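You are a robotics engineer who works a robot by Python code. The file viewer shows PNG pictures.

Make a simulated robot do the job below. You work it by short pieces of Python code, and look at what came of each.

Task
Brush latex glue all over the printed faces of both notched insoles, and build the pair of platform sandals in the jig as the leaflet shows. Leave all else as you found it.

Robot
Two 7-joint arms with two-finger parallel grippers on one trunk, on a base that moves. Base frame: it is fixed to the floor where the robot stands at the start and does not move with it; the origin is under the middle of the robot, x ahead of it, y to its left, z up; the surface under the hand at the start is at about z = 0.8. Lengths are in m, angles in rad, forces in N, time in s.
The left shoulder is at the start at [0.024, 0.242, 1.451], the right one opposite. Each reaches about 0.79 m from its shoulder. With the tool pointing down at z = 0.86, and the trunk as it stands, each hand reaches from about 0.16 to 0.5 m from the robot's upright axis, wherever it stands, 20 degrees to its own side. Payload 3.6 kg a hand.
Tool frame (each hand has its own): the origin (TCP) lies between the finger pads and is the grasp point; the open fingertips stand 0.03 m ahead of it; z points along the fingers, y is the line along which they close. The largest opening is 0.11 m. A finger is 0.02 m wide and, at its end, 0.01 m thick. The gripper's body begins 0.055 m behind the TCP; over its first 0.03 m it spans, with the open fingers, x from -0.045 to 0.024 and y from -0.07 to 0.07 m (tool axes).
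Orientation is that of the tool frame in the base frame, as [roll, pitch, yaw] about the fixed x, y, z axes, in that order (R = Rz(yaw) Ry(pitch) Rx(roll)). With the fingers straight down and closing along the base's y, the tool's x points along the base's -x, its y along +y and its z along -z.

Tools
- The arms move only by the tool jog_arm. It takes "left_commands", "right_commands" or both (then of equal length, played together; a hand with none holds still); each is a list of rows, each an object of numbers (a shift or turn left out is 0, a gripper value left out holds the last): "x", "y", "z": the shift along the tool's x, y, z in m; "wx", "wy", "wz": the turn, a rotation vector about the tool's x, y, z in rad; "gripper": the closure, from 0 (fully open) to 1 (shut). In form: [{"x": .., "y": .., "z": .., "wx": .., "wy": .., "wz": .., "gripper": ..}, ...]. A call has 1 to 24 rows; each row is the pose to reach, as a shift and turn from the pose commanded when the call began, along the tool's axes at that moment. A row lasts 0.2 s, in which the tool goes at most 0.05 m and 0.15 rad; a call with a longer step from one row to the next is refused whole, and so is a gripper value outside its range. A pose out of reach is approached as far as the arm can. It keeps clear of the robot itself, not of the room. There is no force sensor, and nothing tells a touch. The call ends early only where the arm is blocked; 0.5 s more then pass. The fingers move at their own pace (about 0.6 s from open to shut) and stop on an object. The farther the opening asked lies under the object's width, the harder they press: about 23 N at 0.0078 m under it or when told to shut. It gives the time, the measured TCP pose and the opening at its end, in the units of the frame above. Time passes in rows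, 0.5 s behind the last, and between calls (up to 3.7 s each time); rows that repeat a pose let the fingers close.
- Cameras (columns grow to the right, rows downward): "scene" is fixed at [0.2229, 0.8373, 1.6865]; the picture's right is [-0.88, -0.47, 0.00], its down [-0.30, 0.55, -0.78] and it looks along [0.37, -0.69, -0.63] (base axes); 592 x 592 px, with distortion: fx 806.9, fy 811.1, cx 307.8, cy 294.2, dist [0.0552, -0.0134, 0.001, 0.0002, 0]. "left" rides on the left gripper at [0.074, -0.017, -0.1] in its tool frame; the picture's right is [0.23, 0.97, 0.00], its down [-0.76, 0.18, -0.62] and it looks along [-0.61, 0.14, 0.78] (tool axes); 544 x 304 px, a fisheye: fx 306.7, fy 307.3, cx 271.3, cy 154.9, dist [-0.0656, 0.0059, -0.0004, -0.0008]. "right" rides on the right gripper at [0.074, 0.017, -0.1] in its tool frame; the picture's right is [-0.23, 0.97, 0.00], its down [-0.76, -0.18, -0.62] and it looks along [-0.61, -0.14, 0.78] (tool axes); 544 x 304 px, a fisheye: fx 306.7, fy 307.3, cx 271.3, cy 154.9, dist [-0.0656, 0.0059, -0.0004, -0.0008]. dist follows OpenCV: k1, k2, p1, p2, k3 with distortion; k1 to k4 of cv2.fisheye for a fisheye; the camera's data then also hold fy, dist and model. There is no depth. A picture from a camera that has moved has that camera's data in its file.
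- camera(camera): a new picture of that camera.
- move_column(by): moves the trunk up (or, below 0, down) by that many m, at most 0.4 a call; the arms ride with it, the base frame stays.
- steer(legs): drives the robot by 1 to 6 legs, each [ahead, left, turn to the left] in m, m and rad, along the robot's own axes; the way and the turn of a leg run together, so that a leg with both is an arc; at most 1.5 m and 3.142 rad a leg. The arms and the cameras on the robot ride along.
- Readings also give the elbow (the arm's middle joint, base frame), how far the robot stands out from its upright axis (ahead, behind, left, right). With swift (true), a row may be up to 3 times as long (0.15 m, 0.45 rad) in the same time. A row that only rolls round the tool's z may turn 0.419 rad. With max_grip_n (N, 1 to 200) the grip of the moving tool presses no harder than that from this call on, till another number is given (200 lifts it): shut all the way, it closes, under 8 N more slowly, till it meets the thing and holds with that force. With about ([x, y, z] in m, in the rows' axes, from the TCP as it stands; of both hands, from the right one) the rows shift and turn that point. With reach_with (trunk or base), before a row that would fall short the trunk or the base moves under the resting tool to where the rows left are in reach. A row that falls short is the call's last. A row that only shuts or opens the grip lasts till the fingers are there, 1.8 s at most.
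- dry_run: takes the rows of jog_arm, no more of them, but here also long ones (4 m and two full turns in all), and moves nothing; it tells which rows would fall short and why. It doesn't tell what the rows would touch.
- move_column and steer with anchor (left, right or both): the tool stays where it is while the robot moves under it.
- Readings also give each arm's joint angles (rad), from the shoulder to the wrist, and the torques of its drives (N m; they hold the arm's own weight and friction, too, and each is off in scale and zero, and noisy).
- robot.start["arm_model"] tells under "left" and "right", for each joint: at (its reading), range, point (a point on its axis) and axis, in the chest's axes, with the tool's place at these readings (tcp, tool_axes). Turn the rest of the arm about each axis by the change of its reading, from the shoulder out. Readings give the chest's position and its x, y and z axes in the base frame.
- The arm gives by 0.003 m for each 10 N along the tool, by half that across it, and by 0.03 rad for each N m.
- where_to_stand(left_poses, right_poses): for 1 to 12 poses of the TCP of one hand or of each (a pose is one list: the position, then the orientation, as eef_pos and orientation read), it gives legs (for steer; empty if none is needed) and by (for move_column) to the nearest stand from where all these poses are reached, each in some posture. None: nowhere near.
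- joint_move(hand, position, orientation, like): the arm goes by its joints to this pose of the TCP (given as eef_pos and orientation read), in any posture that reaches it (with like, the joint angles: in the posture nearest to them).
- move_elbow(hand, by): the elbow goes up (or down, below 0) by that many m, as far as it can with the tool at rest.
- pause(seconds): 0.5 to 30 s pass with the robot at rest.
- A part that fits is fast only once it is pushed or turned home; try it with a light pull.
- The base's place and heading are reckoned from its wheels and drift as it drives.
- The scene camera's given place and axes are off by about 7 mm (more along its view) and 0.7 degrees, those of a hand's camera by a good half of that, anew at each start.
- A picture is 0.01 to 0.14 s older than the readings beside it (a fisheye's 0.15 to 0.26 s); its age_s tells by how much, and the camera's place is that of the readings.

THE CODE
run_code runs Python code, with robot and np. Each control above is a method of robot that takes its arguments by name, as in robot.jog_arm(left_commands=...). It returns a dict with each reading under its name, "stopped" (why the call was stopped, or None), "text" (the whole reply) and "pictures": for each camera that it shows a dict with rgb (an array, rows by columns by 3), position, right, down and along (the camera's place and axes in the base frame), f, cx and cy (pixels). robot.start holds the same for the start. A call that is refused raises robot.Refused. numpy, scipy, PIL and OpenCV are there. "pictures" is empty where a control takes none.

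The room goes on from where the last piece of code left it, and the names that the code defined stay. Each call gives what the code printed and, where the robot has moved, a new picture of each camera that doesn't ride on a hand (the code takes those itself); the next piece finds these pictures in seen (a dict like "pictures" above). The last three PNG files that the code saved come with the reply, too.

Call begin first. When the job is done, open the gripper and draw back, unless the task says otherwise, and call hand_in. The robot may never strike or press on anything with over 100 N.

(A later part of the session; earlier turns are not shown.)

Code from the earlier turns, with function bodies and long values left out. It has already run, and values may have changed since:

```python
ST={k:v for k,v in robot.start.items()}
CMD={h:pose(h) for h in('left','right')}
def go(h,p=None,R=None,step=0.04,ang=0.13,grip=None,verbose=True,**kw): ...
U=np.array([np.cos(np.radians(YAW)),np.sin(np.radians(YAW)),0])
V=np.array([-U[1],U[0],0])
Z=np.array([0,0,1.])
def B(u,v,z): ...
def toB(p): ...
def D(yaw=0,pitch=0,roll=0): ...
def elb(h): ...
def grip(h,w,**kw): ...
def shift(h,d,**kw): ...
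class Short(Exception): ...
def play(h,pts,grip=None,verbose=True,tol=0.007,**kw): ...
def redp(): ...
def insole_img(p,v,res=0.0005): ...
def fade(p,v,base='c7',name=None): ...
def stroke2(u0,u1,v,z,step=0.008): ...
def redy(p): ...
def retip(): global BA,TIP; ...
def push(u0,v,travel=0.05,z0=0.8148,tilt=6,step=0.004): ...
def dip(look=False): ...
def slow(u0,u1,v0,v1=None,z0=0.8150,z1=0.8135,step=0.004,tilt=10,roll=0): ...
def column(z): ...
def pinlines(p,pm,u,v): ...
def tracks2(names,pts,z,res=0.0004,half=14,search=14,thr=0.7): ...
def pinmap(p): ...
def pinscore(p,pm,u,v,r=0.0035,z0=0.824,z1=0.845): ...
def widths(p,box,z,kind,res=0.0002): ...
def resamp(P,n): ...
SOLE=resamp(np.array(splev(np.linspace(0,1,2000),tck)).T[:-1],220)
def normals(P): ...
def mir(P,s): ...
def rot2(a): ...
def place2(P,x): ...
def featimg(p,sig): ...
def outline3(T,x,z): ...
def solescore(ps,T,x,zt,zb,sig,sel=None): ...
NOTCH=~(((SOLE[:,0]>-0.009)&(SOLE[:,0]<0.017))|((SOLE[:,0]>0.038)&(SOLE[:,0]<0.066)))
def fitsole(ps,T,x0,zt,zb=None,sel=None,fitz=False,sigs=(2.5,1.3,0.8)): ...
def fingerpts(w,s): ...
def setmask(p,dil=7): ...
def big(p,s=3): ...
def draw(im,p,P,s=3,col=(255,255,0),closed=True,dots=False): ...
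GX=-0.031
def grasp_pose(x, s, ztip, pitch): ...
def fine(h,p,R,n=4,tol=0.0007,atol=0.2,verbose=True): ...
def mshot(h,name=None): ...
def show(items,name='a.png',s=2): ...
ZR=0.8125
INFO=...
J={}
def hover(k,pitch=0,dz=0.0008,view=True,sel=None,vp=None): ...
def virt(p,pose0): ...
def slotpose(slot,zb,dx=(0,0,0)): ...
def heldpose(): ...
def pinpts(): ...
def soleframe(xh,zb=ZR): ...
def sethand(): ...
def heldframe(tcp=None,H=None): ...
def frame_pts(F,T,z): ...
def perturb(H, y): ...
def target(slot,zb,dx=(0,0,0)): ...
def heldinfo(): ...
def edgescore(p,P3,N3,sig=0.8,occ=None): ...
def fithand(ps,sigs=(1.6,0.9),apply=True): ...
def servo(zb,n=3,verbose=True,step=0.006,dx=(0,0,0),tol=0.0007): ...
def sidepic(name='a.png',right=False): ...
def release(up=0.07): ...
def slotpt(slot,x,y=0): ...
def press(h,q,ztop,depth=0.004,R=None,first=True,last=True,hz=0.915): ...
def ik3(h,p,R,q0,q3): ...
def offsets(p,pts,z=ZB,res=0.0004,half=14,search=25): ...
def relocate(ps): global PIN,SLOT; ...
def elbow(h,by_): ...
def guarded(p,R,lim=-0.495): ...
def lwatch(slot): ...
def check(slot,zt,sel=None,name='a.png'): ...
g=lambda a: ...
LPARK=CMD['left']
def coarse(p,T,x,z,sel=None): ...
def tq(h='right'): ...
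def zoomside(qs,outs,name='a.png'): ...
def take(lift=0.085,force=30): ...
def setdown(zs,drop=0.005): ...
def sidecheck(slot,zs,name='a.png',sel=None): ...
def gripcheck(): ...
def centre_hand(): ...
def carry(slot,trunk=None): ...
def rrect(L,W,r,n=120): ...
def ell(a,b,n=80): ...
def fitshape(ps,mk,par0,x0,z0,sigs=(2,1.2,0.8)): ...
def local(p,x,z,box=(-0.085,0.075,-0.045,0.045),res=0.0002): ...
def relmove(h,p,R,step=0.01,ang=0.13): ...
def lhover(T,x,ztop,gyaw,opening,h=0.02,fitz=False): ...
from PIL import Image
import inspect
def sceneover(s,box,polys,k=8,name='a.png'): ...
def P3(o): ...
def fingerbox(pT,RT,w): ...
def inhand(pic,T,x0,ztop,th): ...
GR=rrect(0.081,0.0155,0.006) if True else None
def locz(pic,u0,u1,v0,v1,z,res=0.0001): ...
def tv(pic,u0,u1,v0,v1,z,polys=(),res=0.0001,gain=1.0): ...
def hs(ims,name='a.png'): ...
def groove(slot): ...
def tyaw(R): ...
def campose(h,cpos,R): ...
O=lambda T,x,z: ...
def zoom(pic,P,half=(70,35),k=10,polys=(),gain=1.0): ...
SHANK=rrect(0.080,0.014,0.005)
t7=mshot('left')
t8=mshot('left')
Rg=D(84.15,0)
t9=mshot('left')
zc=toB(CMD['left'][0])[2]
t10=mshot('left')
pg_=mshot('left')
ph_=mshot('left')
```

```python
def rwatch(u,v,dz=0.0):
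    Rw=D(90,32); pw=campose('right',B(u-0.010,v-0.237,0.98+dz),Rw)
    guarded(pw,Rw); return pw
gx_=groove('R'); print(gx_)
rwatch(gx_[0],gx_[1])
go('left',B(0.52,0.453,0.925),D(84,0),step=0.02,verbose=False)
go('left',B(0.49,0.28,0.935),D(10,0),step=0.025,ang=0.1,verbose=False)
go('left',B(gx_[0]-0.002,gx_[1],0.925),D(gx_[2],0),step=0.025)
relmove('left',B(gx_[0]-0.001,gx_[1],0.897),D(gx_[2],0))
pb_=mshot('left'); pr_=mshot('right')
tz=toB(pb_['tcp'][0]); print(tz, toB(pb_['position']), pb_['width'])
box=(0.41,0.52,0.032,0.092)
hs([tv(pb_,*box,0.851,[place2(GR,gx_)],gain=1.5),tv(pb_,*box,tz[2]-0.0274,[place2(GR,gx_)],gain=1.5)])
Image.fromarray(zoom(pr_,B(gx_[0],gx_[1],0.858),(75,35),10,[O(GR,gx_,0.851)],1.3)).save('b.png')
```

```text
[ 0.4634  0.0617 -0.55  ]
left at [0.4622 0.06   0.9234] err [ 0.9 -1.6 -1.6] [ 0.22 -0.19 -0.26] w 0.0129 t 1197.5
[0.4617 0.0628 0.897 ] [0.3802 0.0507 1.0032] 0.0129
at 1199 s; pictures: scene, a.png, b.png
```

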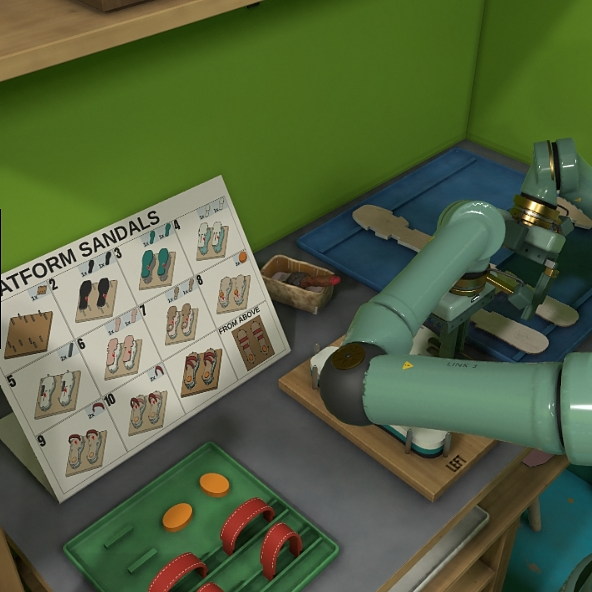

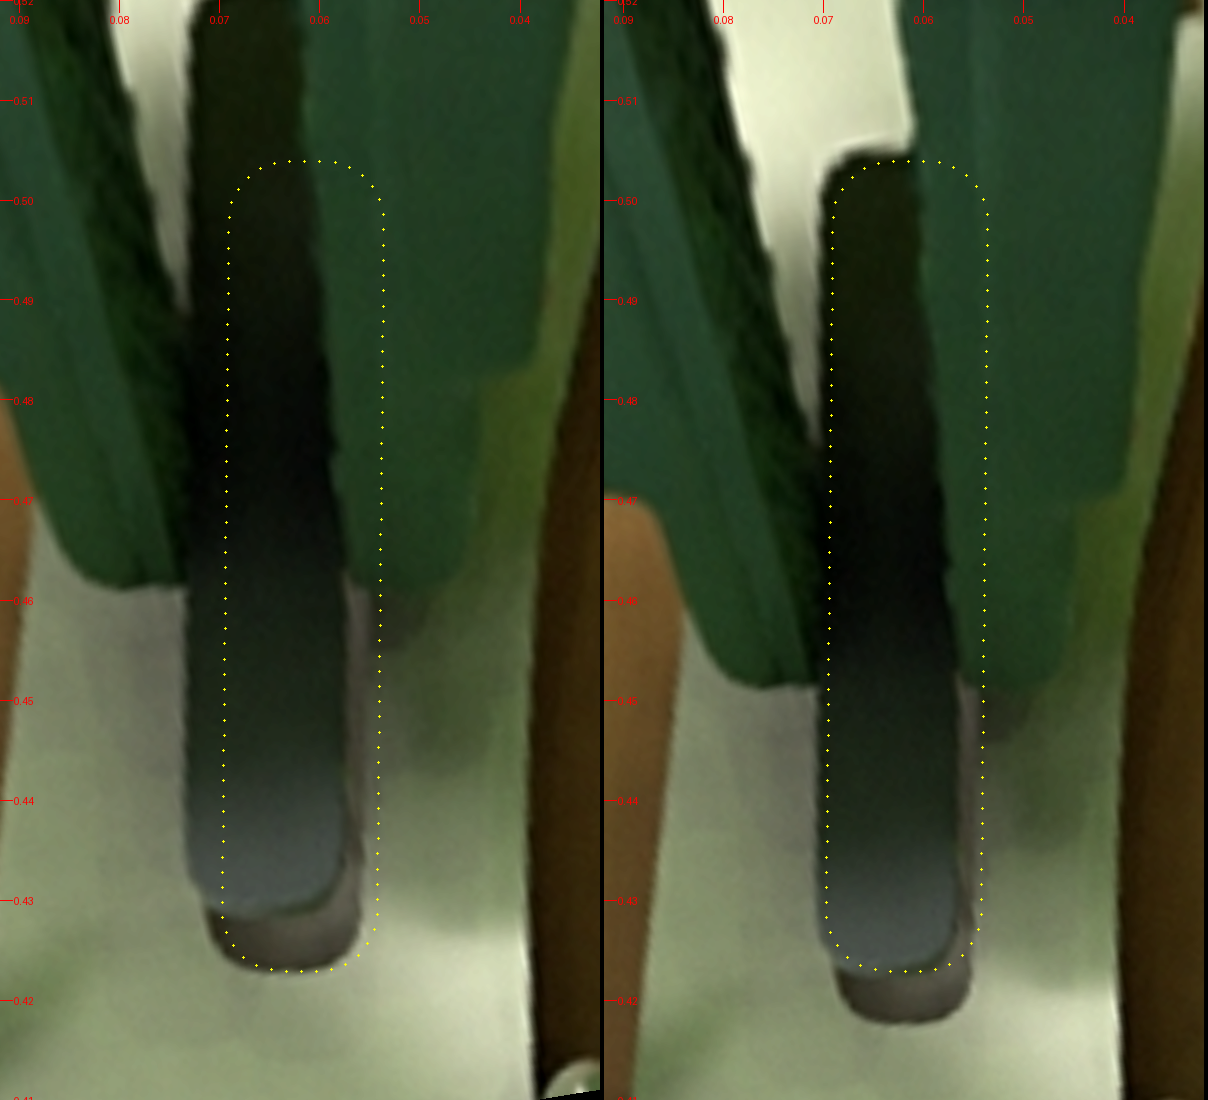

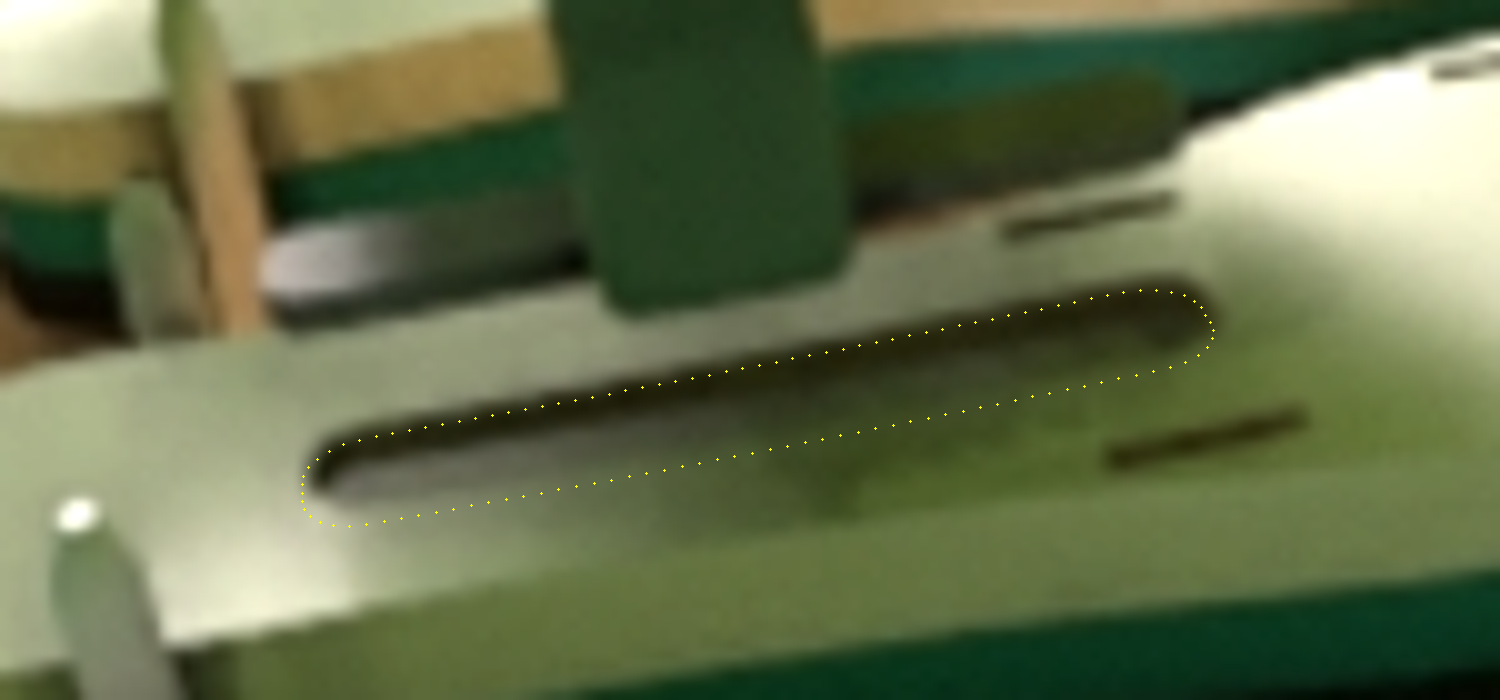

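```python
shift('left',U*0.0020+V*0.0003-Z*0.0135,step=0.005)
def gview(gx_,box):
    pc_=mshot('left'); pr_=mshot('right')
    tz=toB(pc_['tcp'][0]); print(tz, toB(pc_['position']),toB(CMD['left'][0]))
    hs([tv(pc_,*box,0.851,[],gain=1.8)])
    Image.fromarray(zoom(pr_,B(gx_[0],gx_[1],0.853),(75,35),10,[],1.5)).save('b.png')
gview(gx_,box)
```

```text
left at [0.4617 0.0631 0.8838] err [-1.8 -0.5 -1.3] [ 0.01 -0.36 -0.11] w 0.0129 t 1200.4
[0.4632 0.0642 0.8837] [0.3818 0.0501 0.989 ] [0.4635 0.0636 0.8851]
at 1201 s; pictures: scene, a.png, b.png
```

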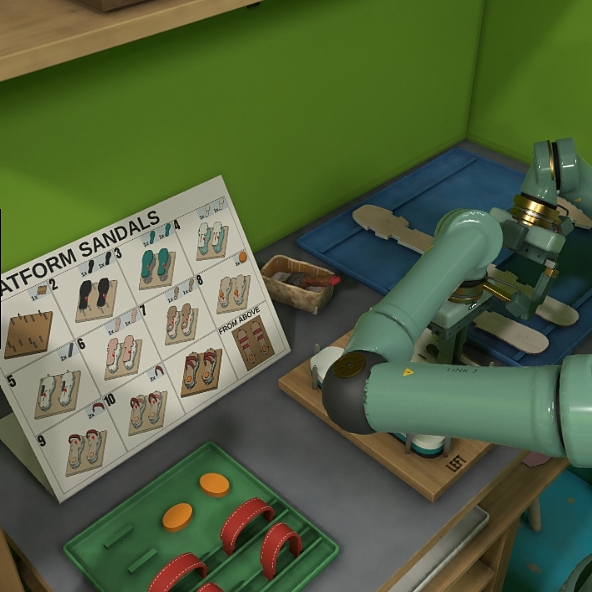

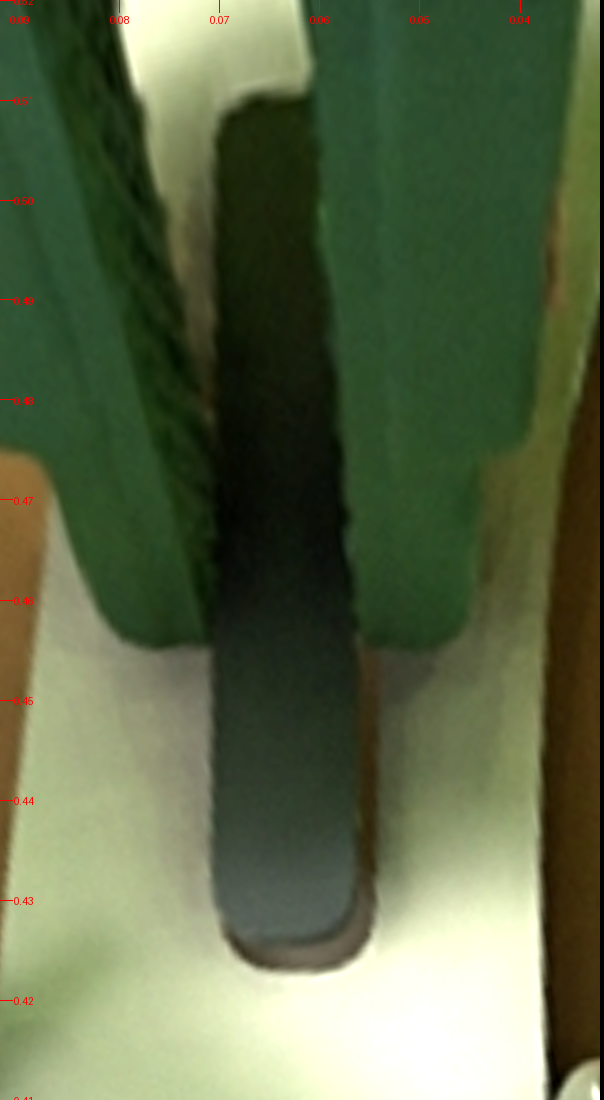

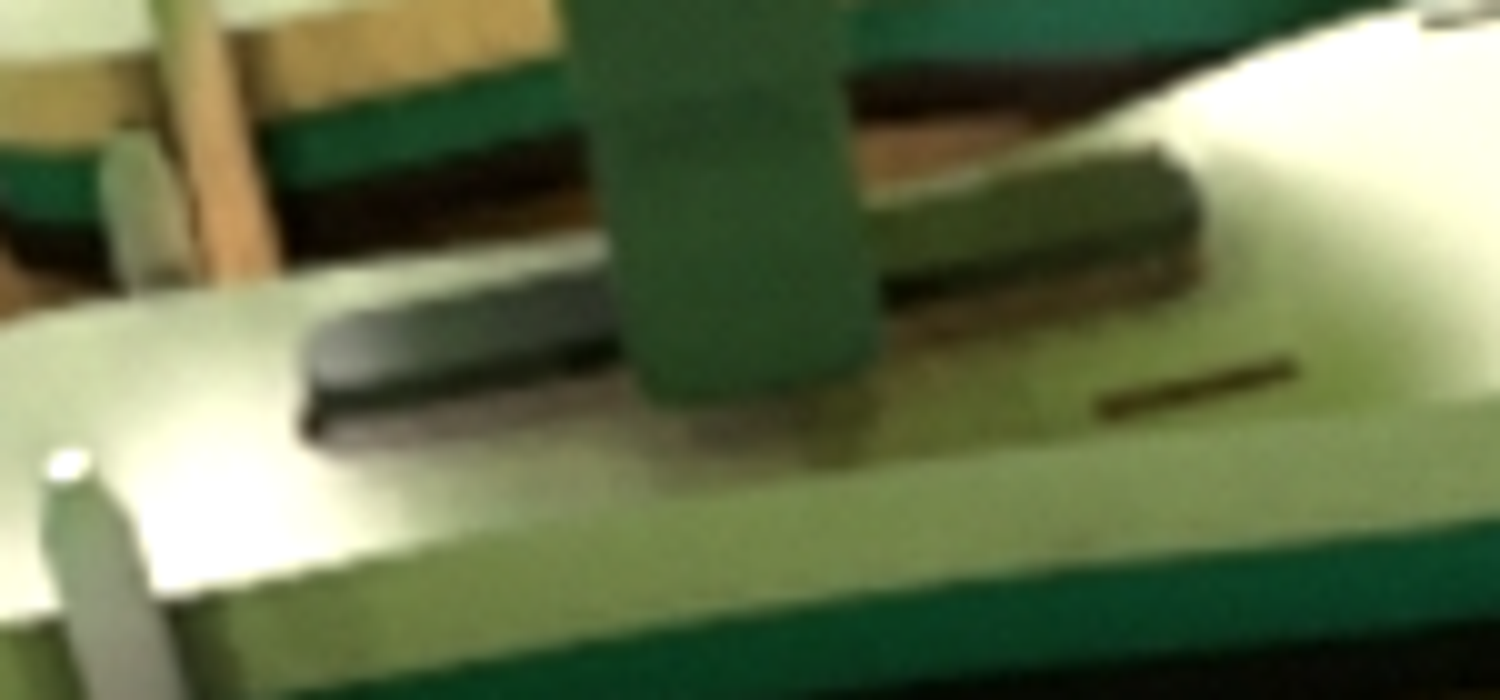

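```python
shift('left',-U*0.0007-V*0.0008-Z*0.003,step=0.005)
gview(gx_,box)
```

```text
left at [0.462  0.0636 0.8815] err [-0.8  0.8 -0.6] [ 0.01 -0.36  0.  ] w 0.0129 t 1202.0
[0.4619 0.0637 0.8815] [0.3805 0.0503 0.986 ] [0.4628 0.0628 0.8821]
at 1203 s; pictures: scene, a.png, b.png
```

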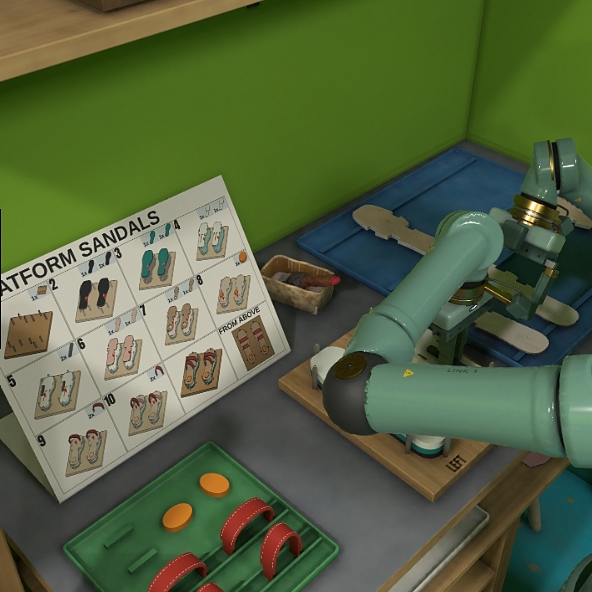

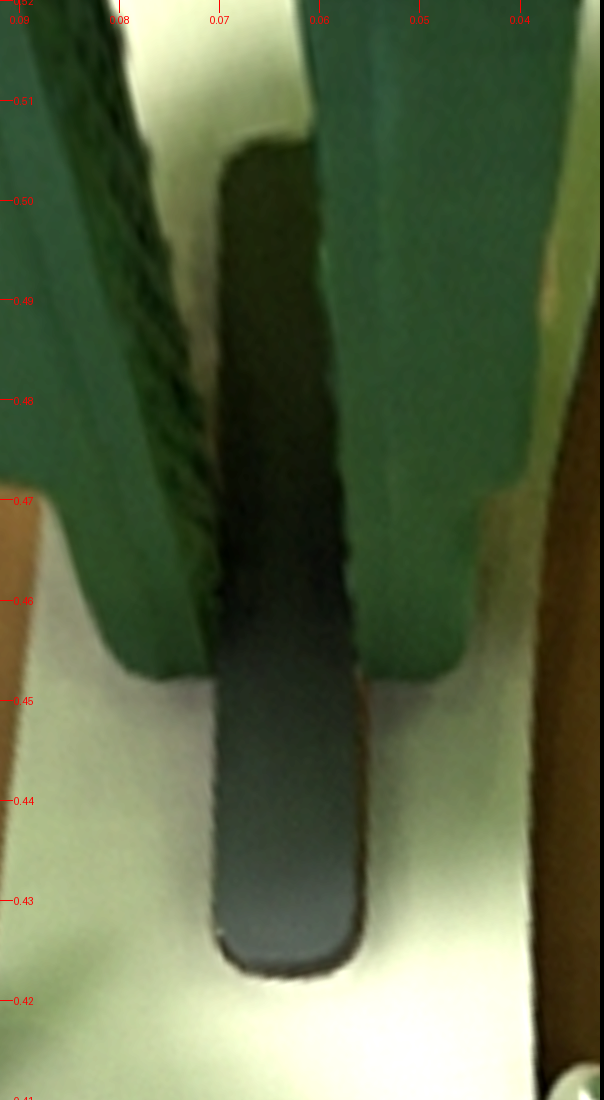

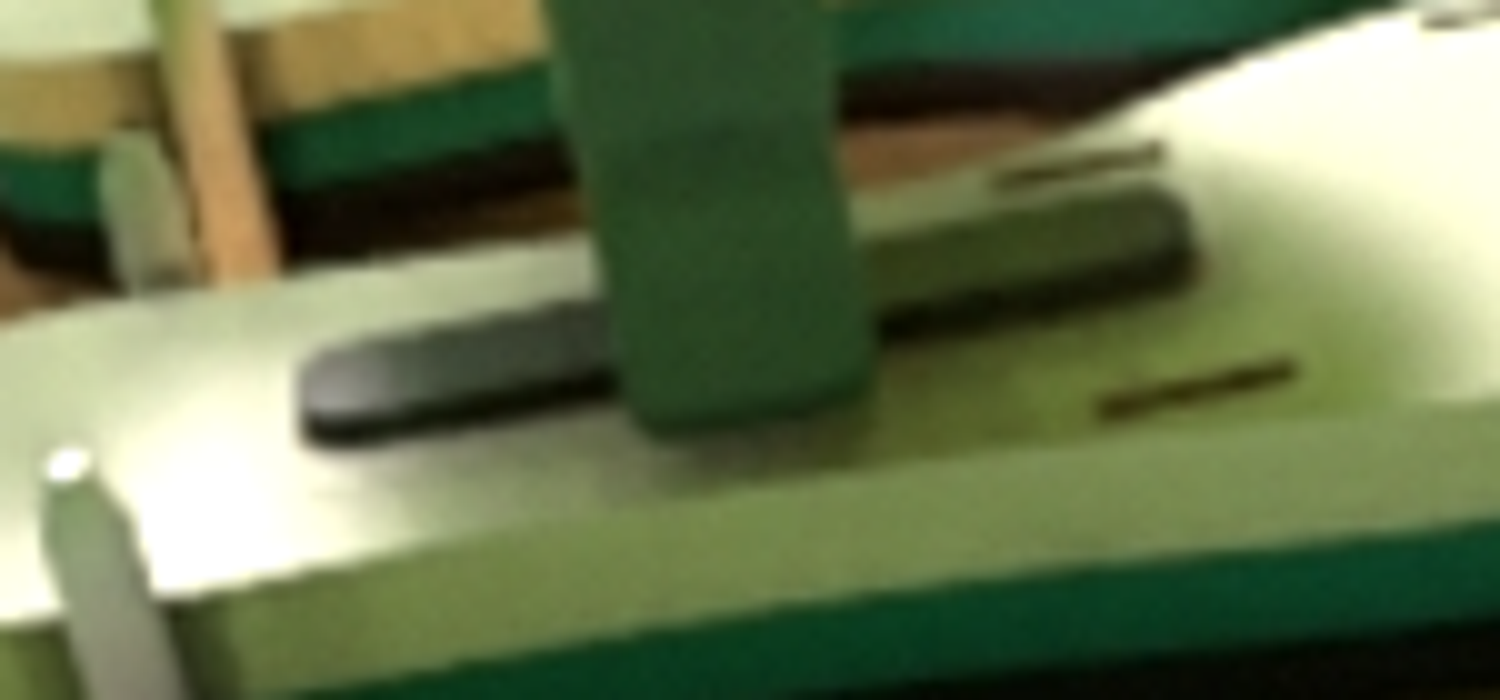

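```python
grip('left',0.019)
shift('left',Z*0.03)
gview(gx_,box)
```

```text
left width 0.0192 None
left at [0.4612 0.0629 0.9109] err [-1.6  0.  -1.2] [ 0.01 -0.36 -0.11] w 0.0192 t 1204.2
[0.4613 0.0628 0.9107] [0.3803 0.0499 1.0158] [0.4628 0.0628 0.9121]
at 1205 s; pictures: scene, a.png, b.png
```

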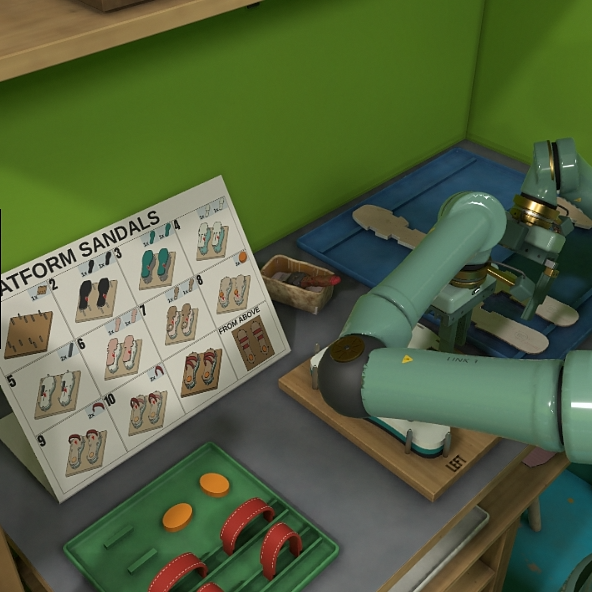

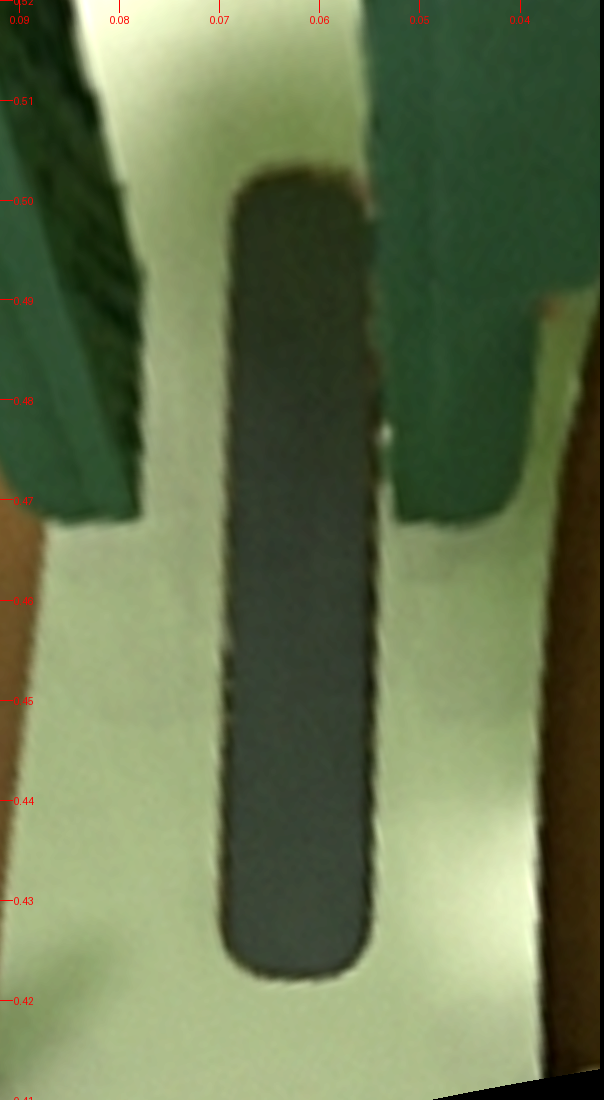

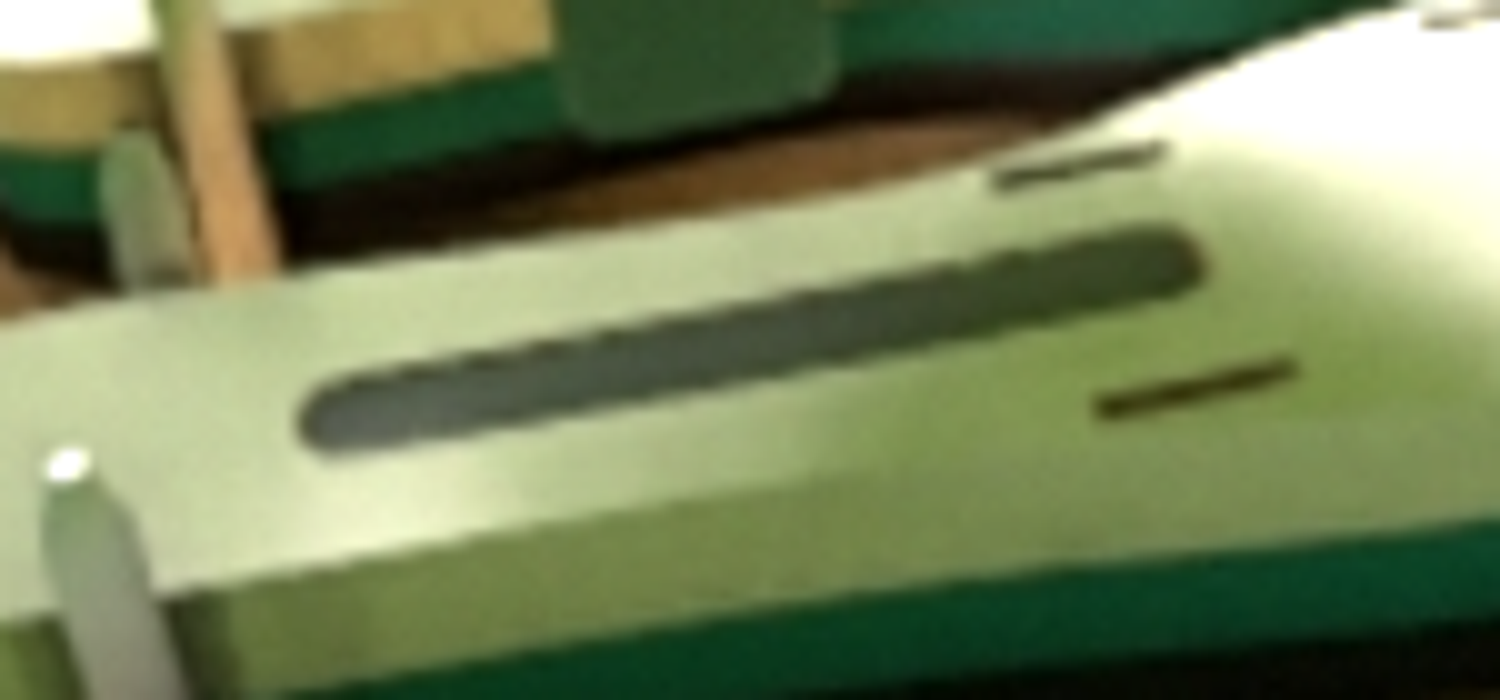

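```python
go('left',B(0.47,0.10,0.96),D(0,0),verbose=False)
go('left',*LPARK)
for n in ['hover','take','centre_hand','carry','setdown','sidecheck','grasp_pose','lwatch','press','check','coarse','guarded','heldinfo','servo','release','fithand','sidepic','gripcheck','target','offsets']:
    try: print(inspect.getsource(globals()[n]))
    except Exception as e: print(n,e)
print(INFO, GX)
```

```text
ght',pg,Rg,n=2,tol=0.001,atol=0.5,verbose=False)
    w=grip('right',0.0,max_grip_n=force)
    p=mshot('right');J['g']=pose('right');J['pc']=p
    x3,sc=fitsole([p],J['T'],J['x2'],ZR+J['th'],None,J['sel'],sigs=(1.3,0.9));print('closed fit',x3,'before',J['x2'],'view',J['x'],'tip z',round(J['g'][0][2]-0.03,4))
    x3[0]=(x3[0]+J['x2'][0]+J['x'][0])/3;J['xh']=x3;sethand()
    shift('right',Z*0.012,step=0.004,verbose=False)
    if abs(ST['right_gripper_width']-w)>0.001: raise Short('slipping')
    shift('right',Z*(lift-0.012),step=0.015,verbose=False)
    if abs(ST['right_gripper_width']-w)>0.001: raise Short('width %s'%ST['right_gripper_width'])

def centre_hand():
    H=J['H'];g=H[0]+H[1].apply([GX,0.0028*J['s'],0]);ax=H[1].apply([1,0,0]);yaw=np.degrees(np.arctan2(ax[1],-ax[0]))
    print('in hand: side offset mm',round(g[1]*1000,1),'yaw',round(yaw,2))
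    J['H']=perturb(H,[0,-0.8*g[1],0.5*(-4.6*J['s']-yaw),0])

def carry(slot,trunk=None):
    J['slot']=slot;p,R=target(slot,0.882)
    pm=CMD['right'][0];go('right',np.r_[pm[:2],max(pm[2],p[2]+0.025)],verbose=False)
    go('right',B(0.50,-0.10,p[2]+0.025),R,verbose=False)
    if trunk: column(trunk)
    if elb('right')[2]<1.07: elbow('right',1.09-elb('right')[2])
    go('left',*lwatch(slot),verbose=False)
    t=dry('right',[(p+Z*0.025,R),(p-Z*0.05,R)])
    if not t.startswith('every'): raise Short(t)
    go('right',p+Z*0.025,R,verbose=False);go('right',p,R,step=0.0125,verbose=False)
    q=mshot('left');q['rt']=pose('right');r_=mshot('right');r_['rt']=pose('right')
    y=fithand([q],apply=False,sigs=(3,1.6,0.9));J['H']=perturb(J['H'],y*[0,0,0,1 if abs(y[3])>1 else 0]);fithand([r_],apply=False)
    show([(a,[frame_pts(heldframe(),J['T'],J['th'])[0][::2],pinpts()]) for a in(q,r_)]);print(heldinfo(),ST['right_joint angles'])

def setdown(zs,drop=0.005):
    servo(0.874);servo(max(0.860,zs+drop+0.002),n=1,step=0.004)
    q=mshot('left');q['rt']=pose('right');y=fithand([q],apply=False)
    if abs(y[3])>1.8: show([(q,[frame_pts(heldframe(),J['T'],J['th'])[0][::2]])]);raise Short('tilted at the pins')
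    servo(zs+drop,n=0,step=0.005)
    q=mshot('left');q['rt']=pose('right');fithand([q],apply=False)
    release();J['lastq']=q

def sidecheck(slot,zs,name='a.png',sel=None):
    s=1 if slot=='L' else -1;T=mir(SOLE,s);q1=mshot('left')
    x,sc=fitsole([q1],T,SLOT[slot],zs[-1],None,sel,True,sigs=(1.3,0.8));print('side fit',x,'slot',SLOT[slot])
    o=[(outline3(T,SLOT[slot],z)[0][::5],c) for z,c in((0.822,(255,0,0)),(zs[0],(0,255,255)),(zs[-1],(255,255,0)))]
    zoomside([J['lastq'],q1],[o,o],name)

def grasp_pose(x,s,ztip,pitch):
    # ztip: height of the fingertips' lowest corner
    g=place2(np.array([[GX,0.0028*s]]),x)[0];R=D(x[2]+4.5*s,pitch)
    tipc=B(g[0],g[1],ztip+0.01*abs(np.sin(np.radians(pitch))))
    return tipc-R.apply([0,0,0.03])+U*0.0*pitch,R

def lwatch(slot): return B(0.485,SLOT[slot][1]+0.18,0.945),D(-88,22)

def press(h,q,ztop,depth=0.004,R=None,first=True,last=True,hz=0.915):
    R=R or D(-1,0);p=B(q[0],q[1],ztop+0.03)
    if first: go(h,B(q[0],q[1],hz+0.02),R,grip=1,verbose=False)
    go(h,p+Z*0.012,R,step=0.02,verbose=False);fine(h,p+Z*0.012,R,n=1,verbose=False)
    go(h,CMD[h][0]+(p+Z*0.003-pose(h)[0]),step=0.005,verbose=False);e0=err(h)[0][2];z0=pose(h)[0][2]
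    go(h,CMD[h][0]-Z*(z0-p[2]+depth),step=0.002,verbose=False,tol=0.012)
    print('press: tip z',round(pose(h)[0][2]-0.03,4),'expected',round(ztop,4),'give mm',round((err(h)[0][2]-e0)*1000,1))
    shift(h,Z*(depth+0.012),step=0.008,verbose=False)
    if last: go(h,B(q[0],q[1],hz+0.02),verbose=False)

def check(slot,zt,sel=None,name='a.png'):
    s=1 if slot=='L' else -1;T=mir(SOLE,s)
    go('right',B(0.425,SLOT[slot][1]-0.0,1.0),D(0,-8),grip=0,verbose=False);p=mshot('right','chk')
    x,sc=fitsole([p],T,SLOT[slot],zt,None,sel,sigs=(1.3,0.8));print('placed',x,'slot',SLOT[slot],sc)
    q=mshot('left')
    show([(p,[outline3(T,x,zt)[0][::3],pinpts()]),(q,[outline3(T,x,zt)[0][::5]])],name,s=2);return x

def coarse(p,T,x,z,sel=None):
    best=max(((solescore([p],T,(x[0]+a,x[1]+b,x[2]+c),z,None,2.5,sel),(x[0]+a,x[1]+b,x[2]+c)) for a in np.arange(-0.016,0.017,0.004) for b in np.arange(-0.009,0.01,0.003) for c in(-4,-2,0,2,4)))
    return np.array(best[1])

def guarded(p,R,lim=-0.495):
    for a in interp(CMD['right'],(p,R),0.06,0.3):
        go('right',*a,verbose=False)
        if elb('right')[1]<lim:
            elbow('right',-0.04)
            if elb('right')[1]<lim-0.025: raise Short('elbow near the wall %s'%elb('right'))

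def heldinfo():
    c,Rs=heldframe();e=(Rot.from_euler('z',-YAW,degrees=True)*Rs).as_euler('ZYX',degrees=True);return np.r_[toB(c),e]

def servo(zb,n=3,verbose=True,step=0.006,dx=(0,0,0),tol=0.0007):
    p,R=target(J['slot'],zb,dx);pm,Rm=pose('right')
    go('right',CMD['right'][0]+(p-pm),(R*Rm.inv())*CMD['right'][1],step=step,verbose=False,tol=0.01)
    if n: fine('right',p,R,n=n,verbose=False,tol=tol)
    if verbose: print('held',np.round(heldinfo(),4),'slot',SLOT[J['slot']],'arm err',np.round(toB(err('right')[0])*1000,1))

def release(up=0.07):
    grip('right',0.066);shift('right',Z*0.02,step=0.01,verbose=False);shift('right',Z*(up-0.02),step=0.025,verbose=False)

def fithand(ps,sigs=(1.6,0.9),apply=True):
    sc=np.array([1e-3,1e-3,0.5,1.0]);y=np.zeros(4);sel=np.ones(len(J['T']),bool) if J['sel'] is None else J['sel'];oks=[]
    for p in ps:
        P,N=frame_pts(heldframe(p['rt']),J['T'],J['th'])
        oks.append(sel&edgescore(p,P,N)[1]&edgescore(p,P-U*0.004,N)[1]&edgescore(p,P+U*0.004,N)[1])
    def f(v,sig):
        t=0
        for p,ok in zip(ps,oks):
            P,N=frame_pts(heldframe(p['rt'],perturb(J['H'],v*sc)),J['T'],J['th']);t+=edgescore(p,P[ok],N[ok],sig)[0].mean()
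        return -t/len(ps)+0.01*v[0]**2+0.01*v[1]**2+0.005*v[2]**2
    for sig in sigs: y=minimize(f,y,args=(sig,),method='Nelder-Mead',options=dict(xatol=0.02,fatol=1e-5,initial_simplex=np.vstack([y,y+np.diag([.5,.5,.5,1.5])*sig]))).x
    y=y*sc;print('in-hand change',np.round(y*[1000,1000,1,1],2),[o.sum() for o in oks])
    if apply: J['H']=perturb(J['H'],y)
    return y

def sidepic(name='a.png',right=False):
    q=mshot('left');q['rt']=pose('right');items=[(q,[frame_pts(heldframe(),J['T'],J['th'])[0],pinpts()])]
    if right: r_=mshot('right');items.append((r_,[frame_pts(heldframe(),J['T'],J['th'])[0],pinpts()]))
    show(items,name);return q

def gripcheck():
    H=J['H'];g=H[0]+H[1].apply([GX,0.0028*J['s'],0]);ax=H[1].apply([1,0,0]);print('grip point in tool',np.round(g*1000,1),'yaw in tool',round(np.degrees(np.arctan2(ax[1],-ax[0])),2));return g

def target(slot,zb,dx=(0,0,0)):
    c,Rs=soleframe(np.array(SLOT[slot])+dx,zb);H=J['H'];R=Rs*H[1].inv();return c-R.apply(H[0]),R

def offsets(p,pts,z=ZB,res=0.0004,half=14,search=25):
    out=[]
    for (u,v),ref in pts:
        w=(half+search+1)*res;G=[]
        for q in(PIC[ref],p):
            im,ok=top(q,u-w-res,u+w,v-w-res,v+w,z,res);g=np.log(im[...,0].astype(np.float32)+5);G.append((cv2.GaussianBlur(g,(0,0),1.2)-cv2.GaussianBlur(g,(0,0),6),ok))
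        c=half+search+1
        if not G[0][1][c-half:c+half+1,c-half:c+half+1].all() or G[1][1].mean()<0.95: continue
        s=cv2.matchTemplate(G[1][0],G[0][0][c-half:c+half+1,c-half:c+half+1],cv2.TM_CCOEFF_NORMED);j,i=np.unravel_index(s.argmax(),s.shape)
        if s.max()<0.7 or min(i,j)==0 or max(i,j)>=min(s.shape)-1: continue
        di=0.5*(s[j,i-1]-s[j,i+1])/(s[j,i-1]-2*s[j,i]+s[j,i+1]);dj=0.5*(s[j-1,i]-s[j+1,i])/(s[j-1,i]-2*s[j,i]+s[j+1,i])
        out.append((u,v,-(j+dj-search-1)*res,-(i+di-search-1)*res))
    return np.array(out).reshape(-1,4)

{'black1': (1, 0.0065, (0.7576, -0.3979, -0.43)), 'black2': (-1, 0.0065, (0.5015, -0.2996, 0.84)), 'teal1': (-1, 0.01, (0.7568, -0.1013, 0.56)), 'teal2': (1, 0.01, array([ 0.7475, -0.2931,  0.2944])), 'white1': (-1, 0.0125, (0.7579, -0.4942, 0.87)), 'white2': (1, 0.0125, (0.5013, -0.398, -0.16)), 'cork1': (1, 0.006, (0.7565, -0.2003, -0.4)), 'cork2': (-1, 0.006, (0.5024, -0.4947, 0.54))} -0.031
at 1208 s; pictures: scene
```

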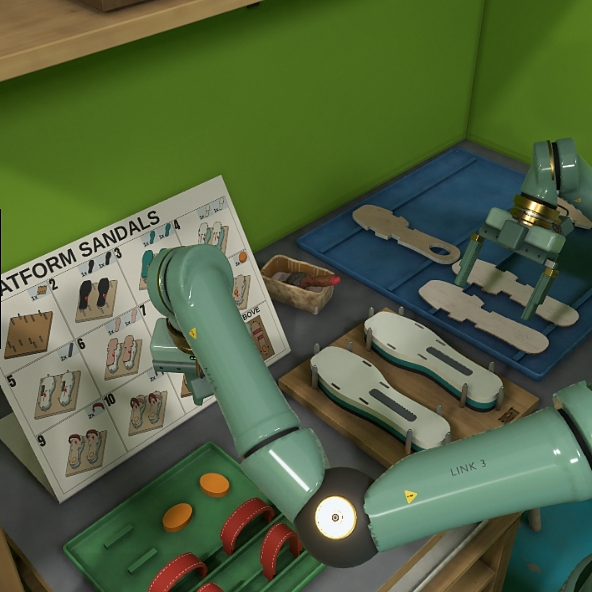

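```python
print(ST['right_joint angles'],elb('right'))
```

```text
[0.784, 0.553, -0.574, 2.274, 1.974, -2.133, 0.461] [ 0.3598 -0.3623  0.9227]
at 1208 s; pictures: none, as the robot has not moved
```

```python
column(1.20)
guarded(B(0.47,-0.08,0.98),D(40,10))
guarded(B(0.44,-0.10,0.985),D(0,-2))
print(elb('right'))
if elb('right')[2]<1.05: elbow('right',1.07-elb('right')[2])
print(elb('right'))
p=mshot('right')
for k,s_,x0 in (('in1',1,(0.512,-0.098,0)),('in2',-1,(0.517,-0.197,0))):
    T=mir(SOLE,s_); xc=coarse(p,T,x0,0.8154,NOTCH); xf,sc=fitsole([p],T,xc,0.8154,ZR,NOTCH); 
    xo=coarse(p,mir(SOLE,-s_),x0,0.8154,NOTCH); print(k,xf,sc,'other',fitsole([p],mir(SOLE,-s_),xo,0.8154,ZR,NOTCH)[1])
    INFO[k]=(s_,0.003,xf)
show([(p,[O(mir(SOLE,INFO[k][0]),INFO[k][2],0.8154) for k in ('in1','in2')])],s=3)
```

```text
[ 0.4194 -0.3825  1.1226]
[ 0.4194 -0.3825  1.1226]
in1 [ 0.5134 -0.1006  0.8333] 1.7642433643341064 other 1.1599994897842407
in2 [ 0.513  -0.197  -0.5579] 2.0694451332092285 other 1.507833480834961
at 1216 s; pictures: scene, a.png
```

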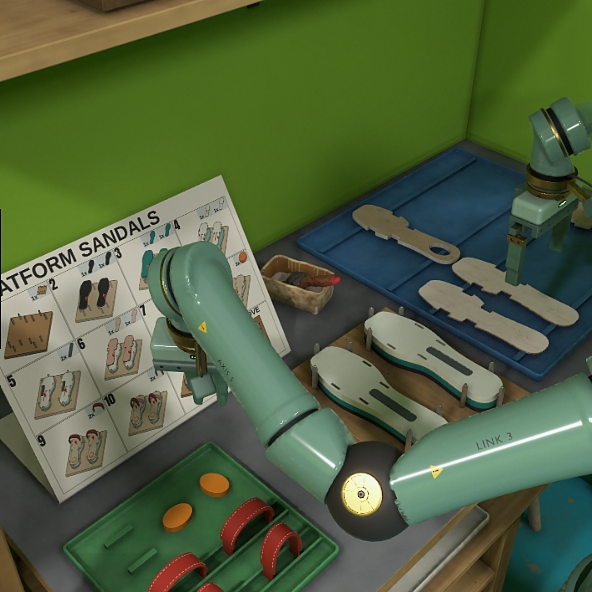

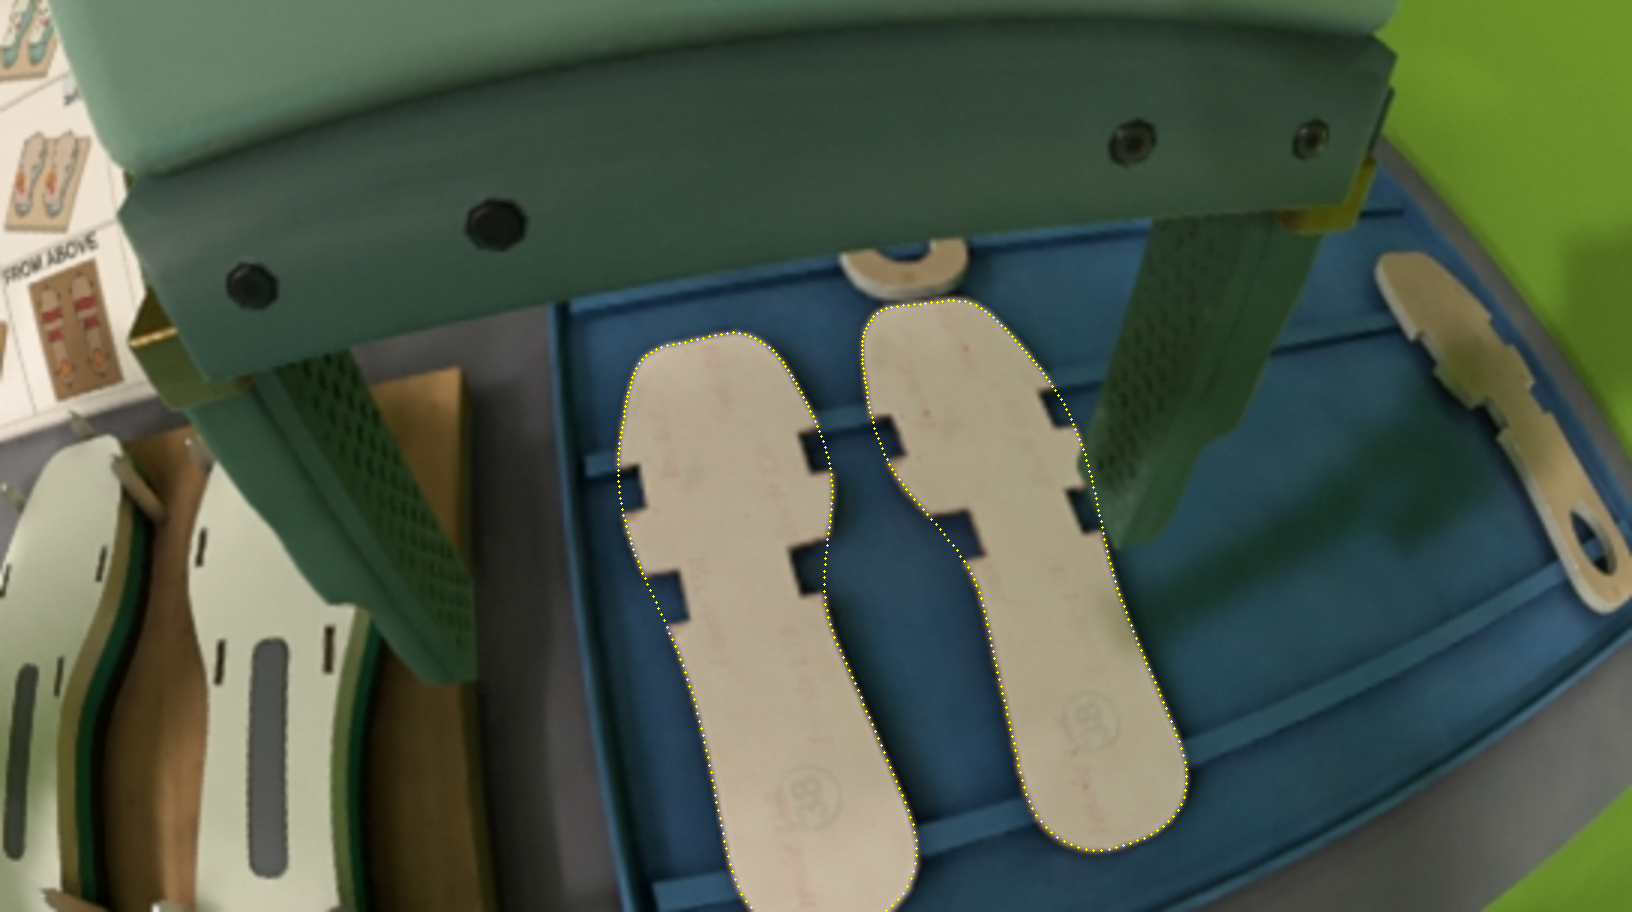

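```python
hover('in1',pitch=0,dz=-0.0035,view=False,sel=NOTCH)
```

```text
right fine [ 0.4837 -0.099   0.8611] [ 1.4 -0.8  0.1] [ 0.04 -0.05  0.05] 4
near fit [ 0.5127 -0.1014  0.7313] 0.891364336013794 elbow [ 0.3789 -0.3672  1.024 ]
at 1221 s; pictures: scene, a.png
```

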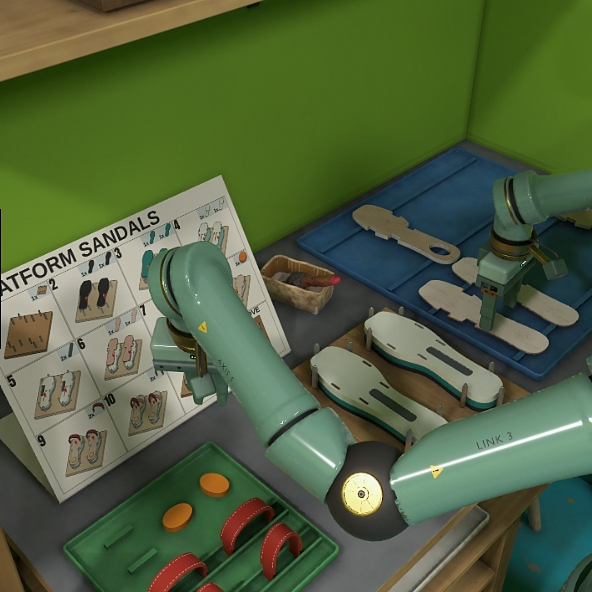

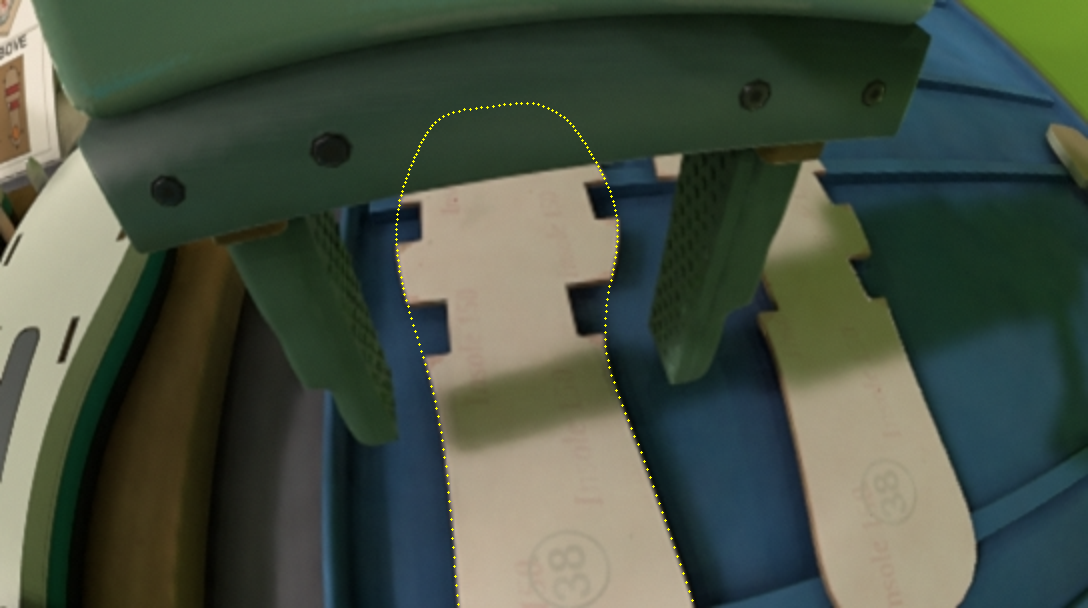

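```python
take()
centre_hand()
J['H']=perturb(J['H'],[0,0.0005,0,0])
carry('L',trunk=1.19)
```

```text
right width 0.0498 None
closed fit [ 0.5137 -0.1016  1.2467] before [ 0.5127 -0.1014  0.7313] view [ 0.5134 -0.1006  0.8333] tip z 0.8081
in hand: side offset mm -0.2 yaw -4.13
elbow [ 0.4184 -0.3747  1.0836] [1.279, 0.654, -1.264, 2.004, 2.016, -2.161, 2.075]
in-hand change [-1.23  2.81 -0.17 -0.2 ] [np.int64(57)]
in-hand change [-0.88  0.39  0.15 -1.2 ] [np.int64(27)]
[ 0.4948  0.1881  0.8813 -1.1067 -0.0484  0.1186] [1.326, -0.267, -1.405, 1.18, 1.805, -2.044, 2.131]
at 1236 s; pictures: scene, a.png
```

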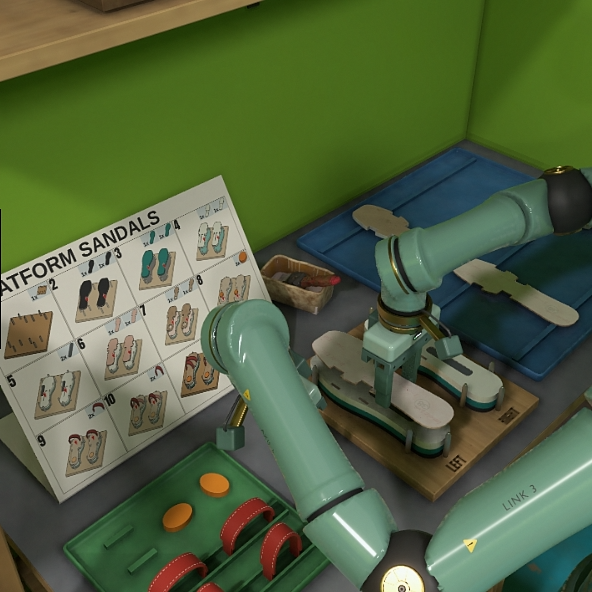

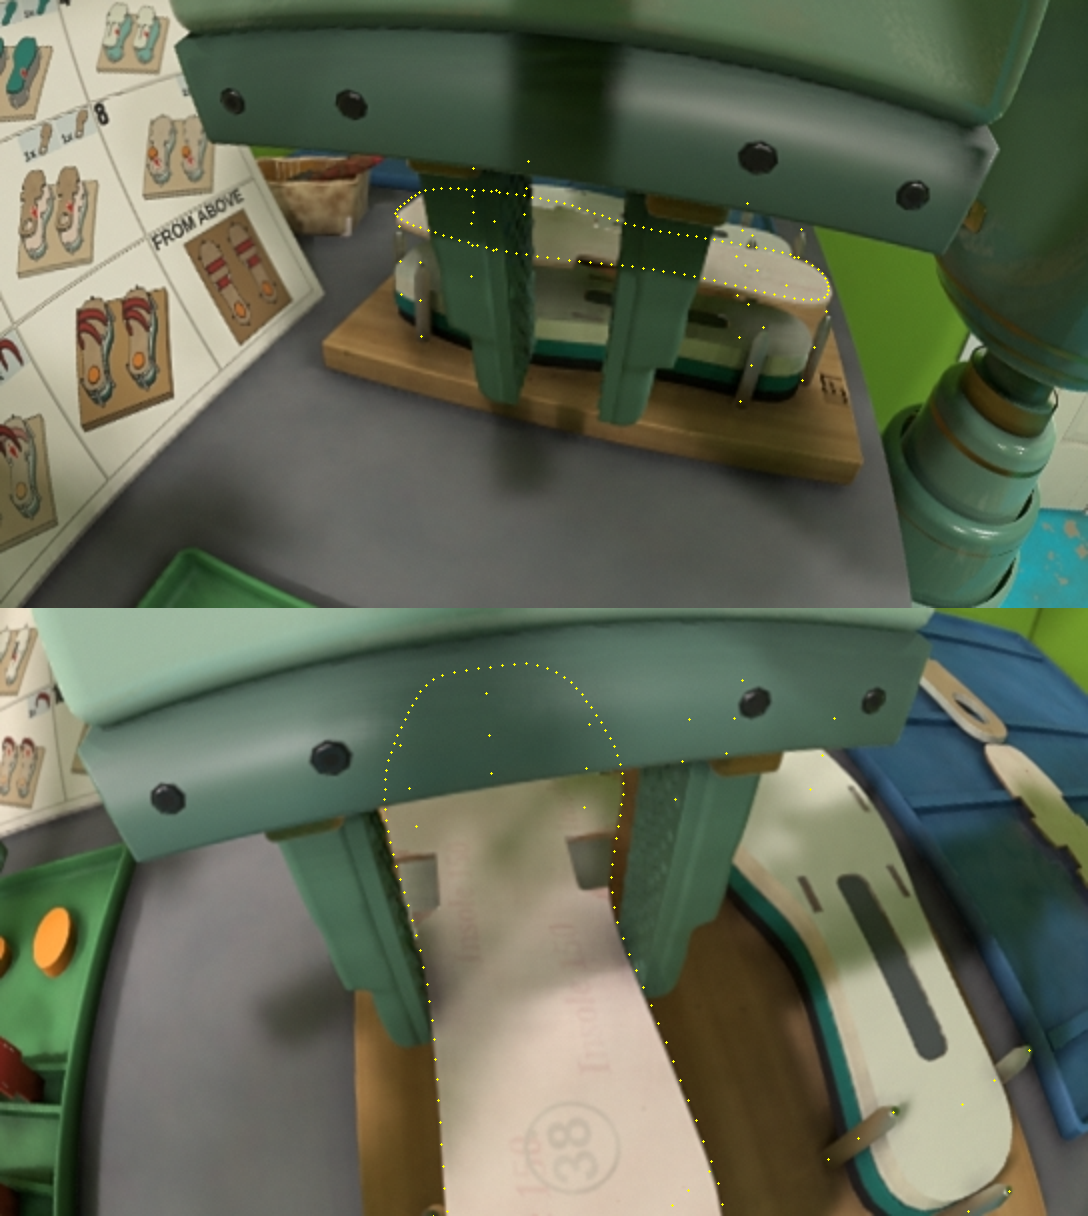

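```python
grip('left',0.11)
J['H']=perturb(J['H'],[-0.0007,0,0,0])
setdown(0.851,drop=0.0045)
sidecheck('L',(0.851,0.854),sel=NOTCH)
```

```text
left width 0.1104 None
held [ 0.4959  0.1887  0.8739 -1.1067 -0.0484  0.1186] slot [ 0.4953  0.1888 -1.0955] arm err [-0.  -1.  -0.8]
held [ 0.4956  0.1891  0.8602 -0.8775  0.0571 -0.0044] slot [ 0.4953  0.1888 -1.0955] arm err [ 0.6 -0.2 -0.1]
in-hand change [-0.42  0.52 -0.14  0.11] [np.int64(148)]
held [ 0.4955  0.1878  0.8566 -1.2785 -0.1412 -0.3446] slot [ 0.4953  0.1888 -1.0955] arm err [-0.8  0.4  0.8]
in-hand change [-1.12  3.35 -0.52  0.61] [np.int64(150)]
right width 0.0658 None
side fit [ 0.4956  0.189  -1.2608  0.8534] slot [ 0.4953  0.1888 -1.0955]
at 1244 s; pictures: scene, a.png
```

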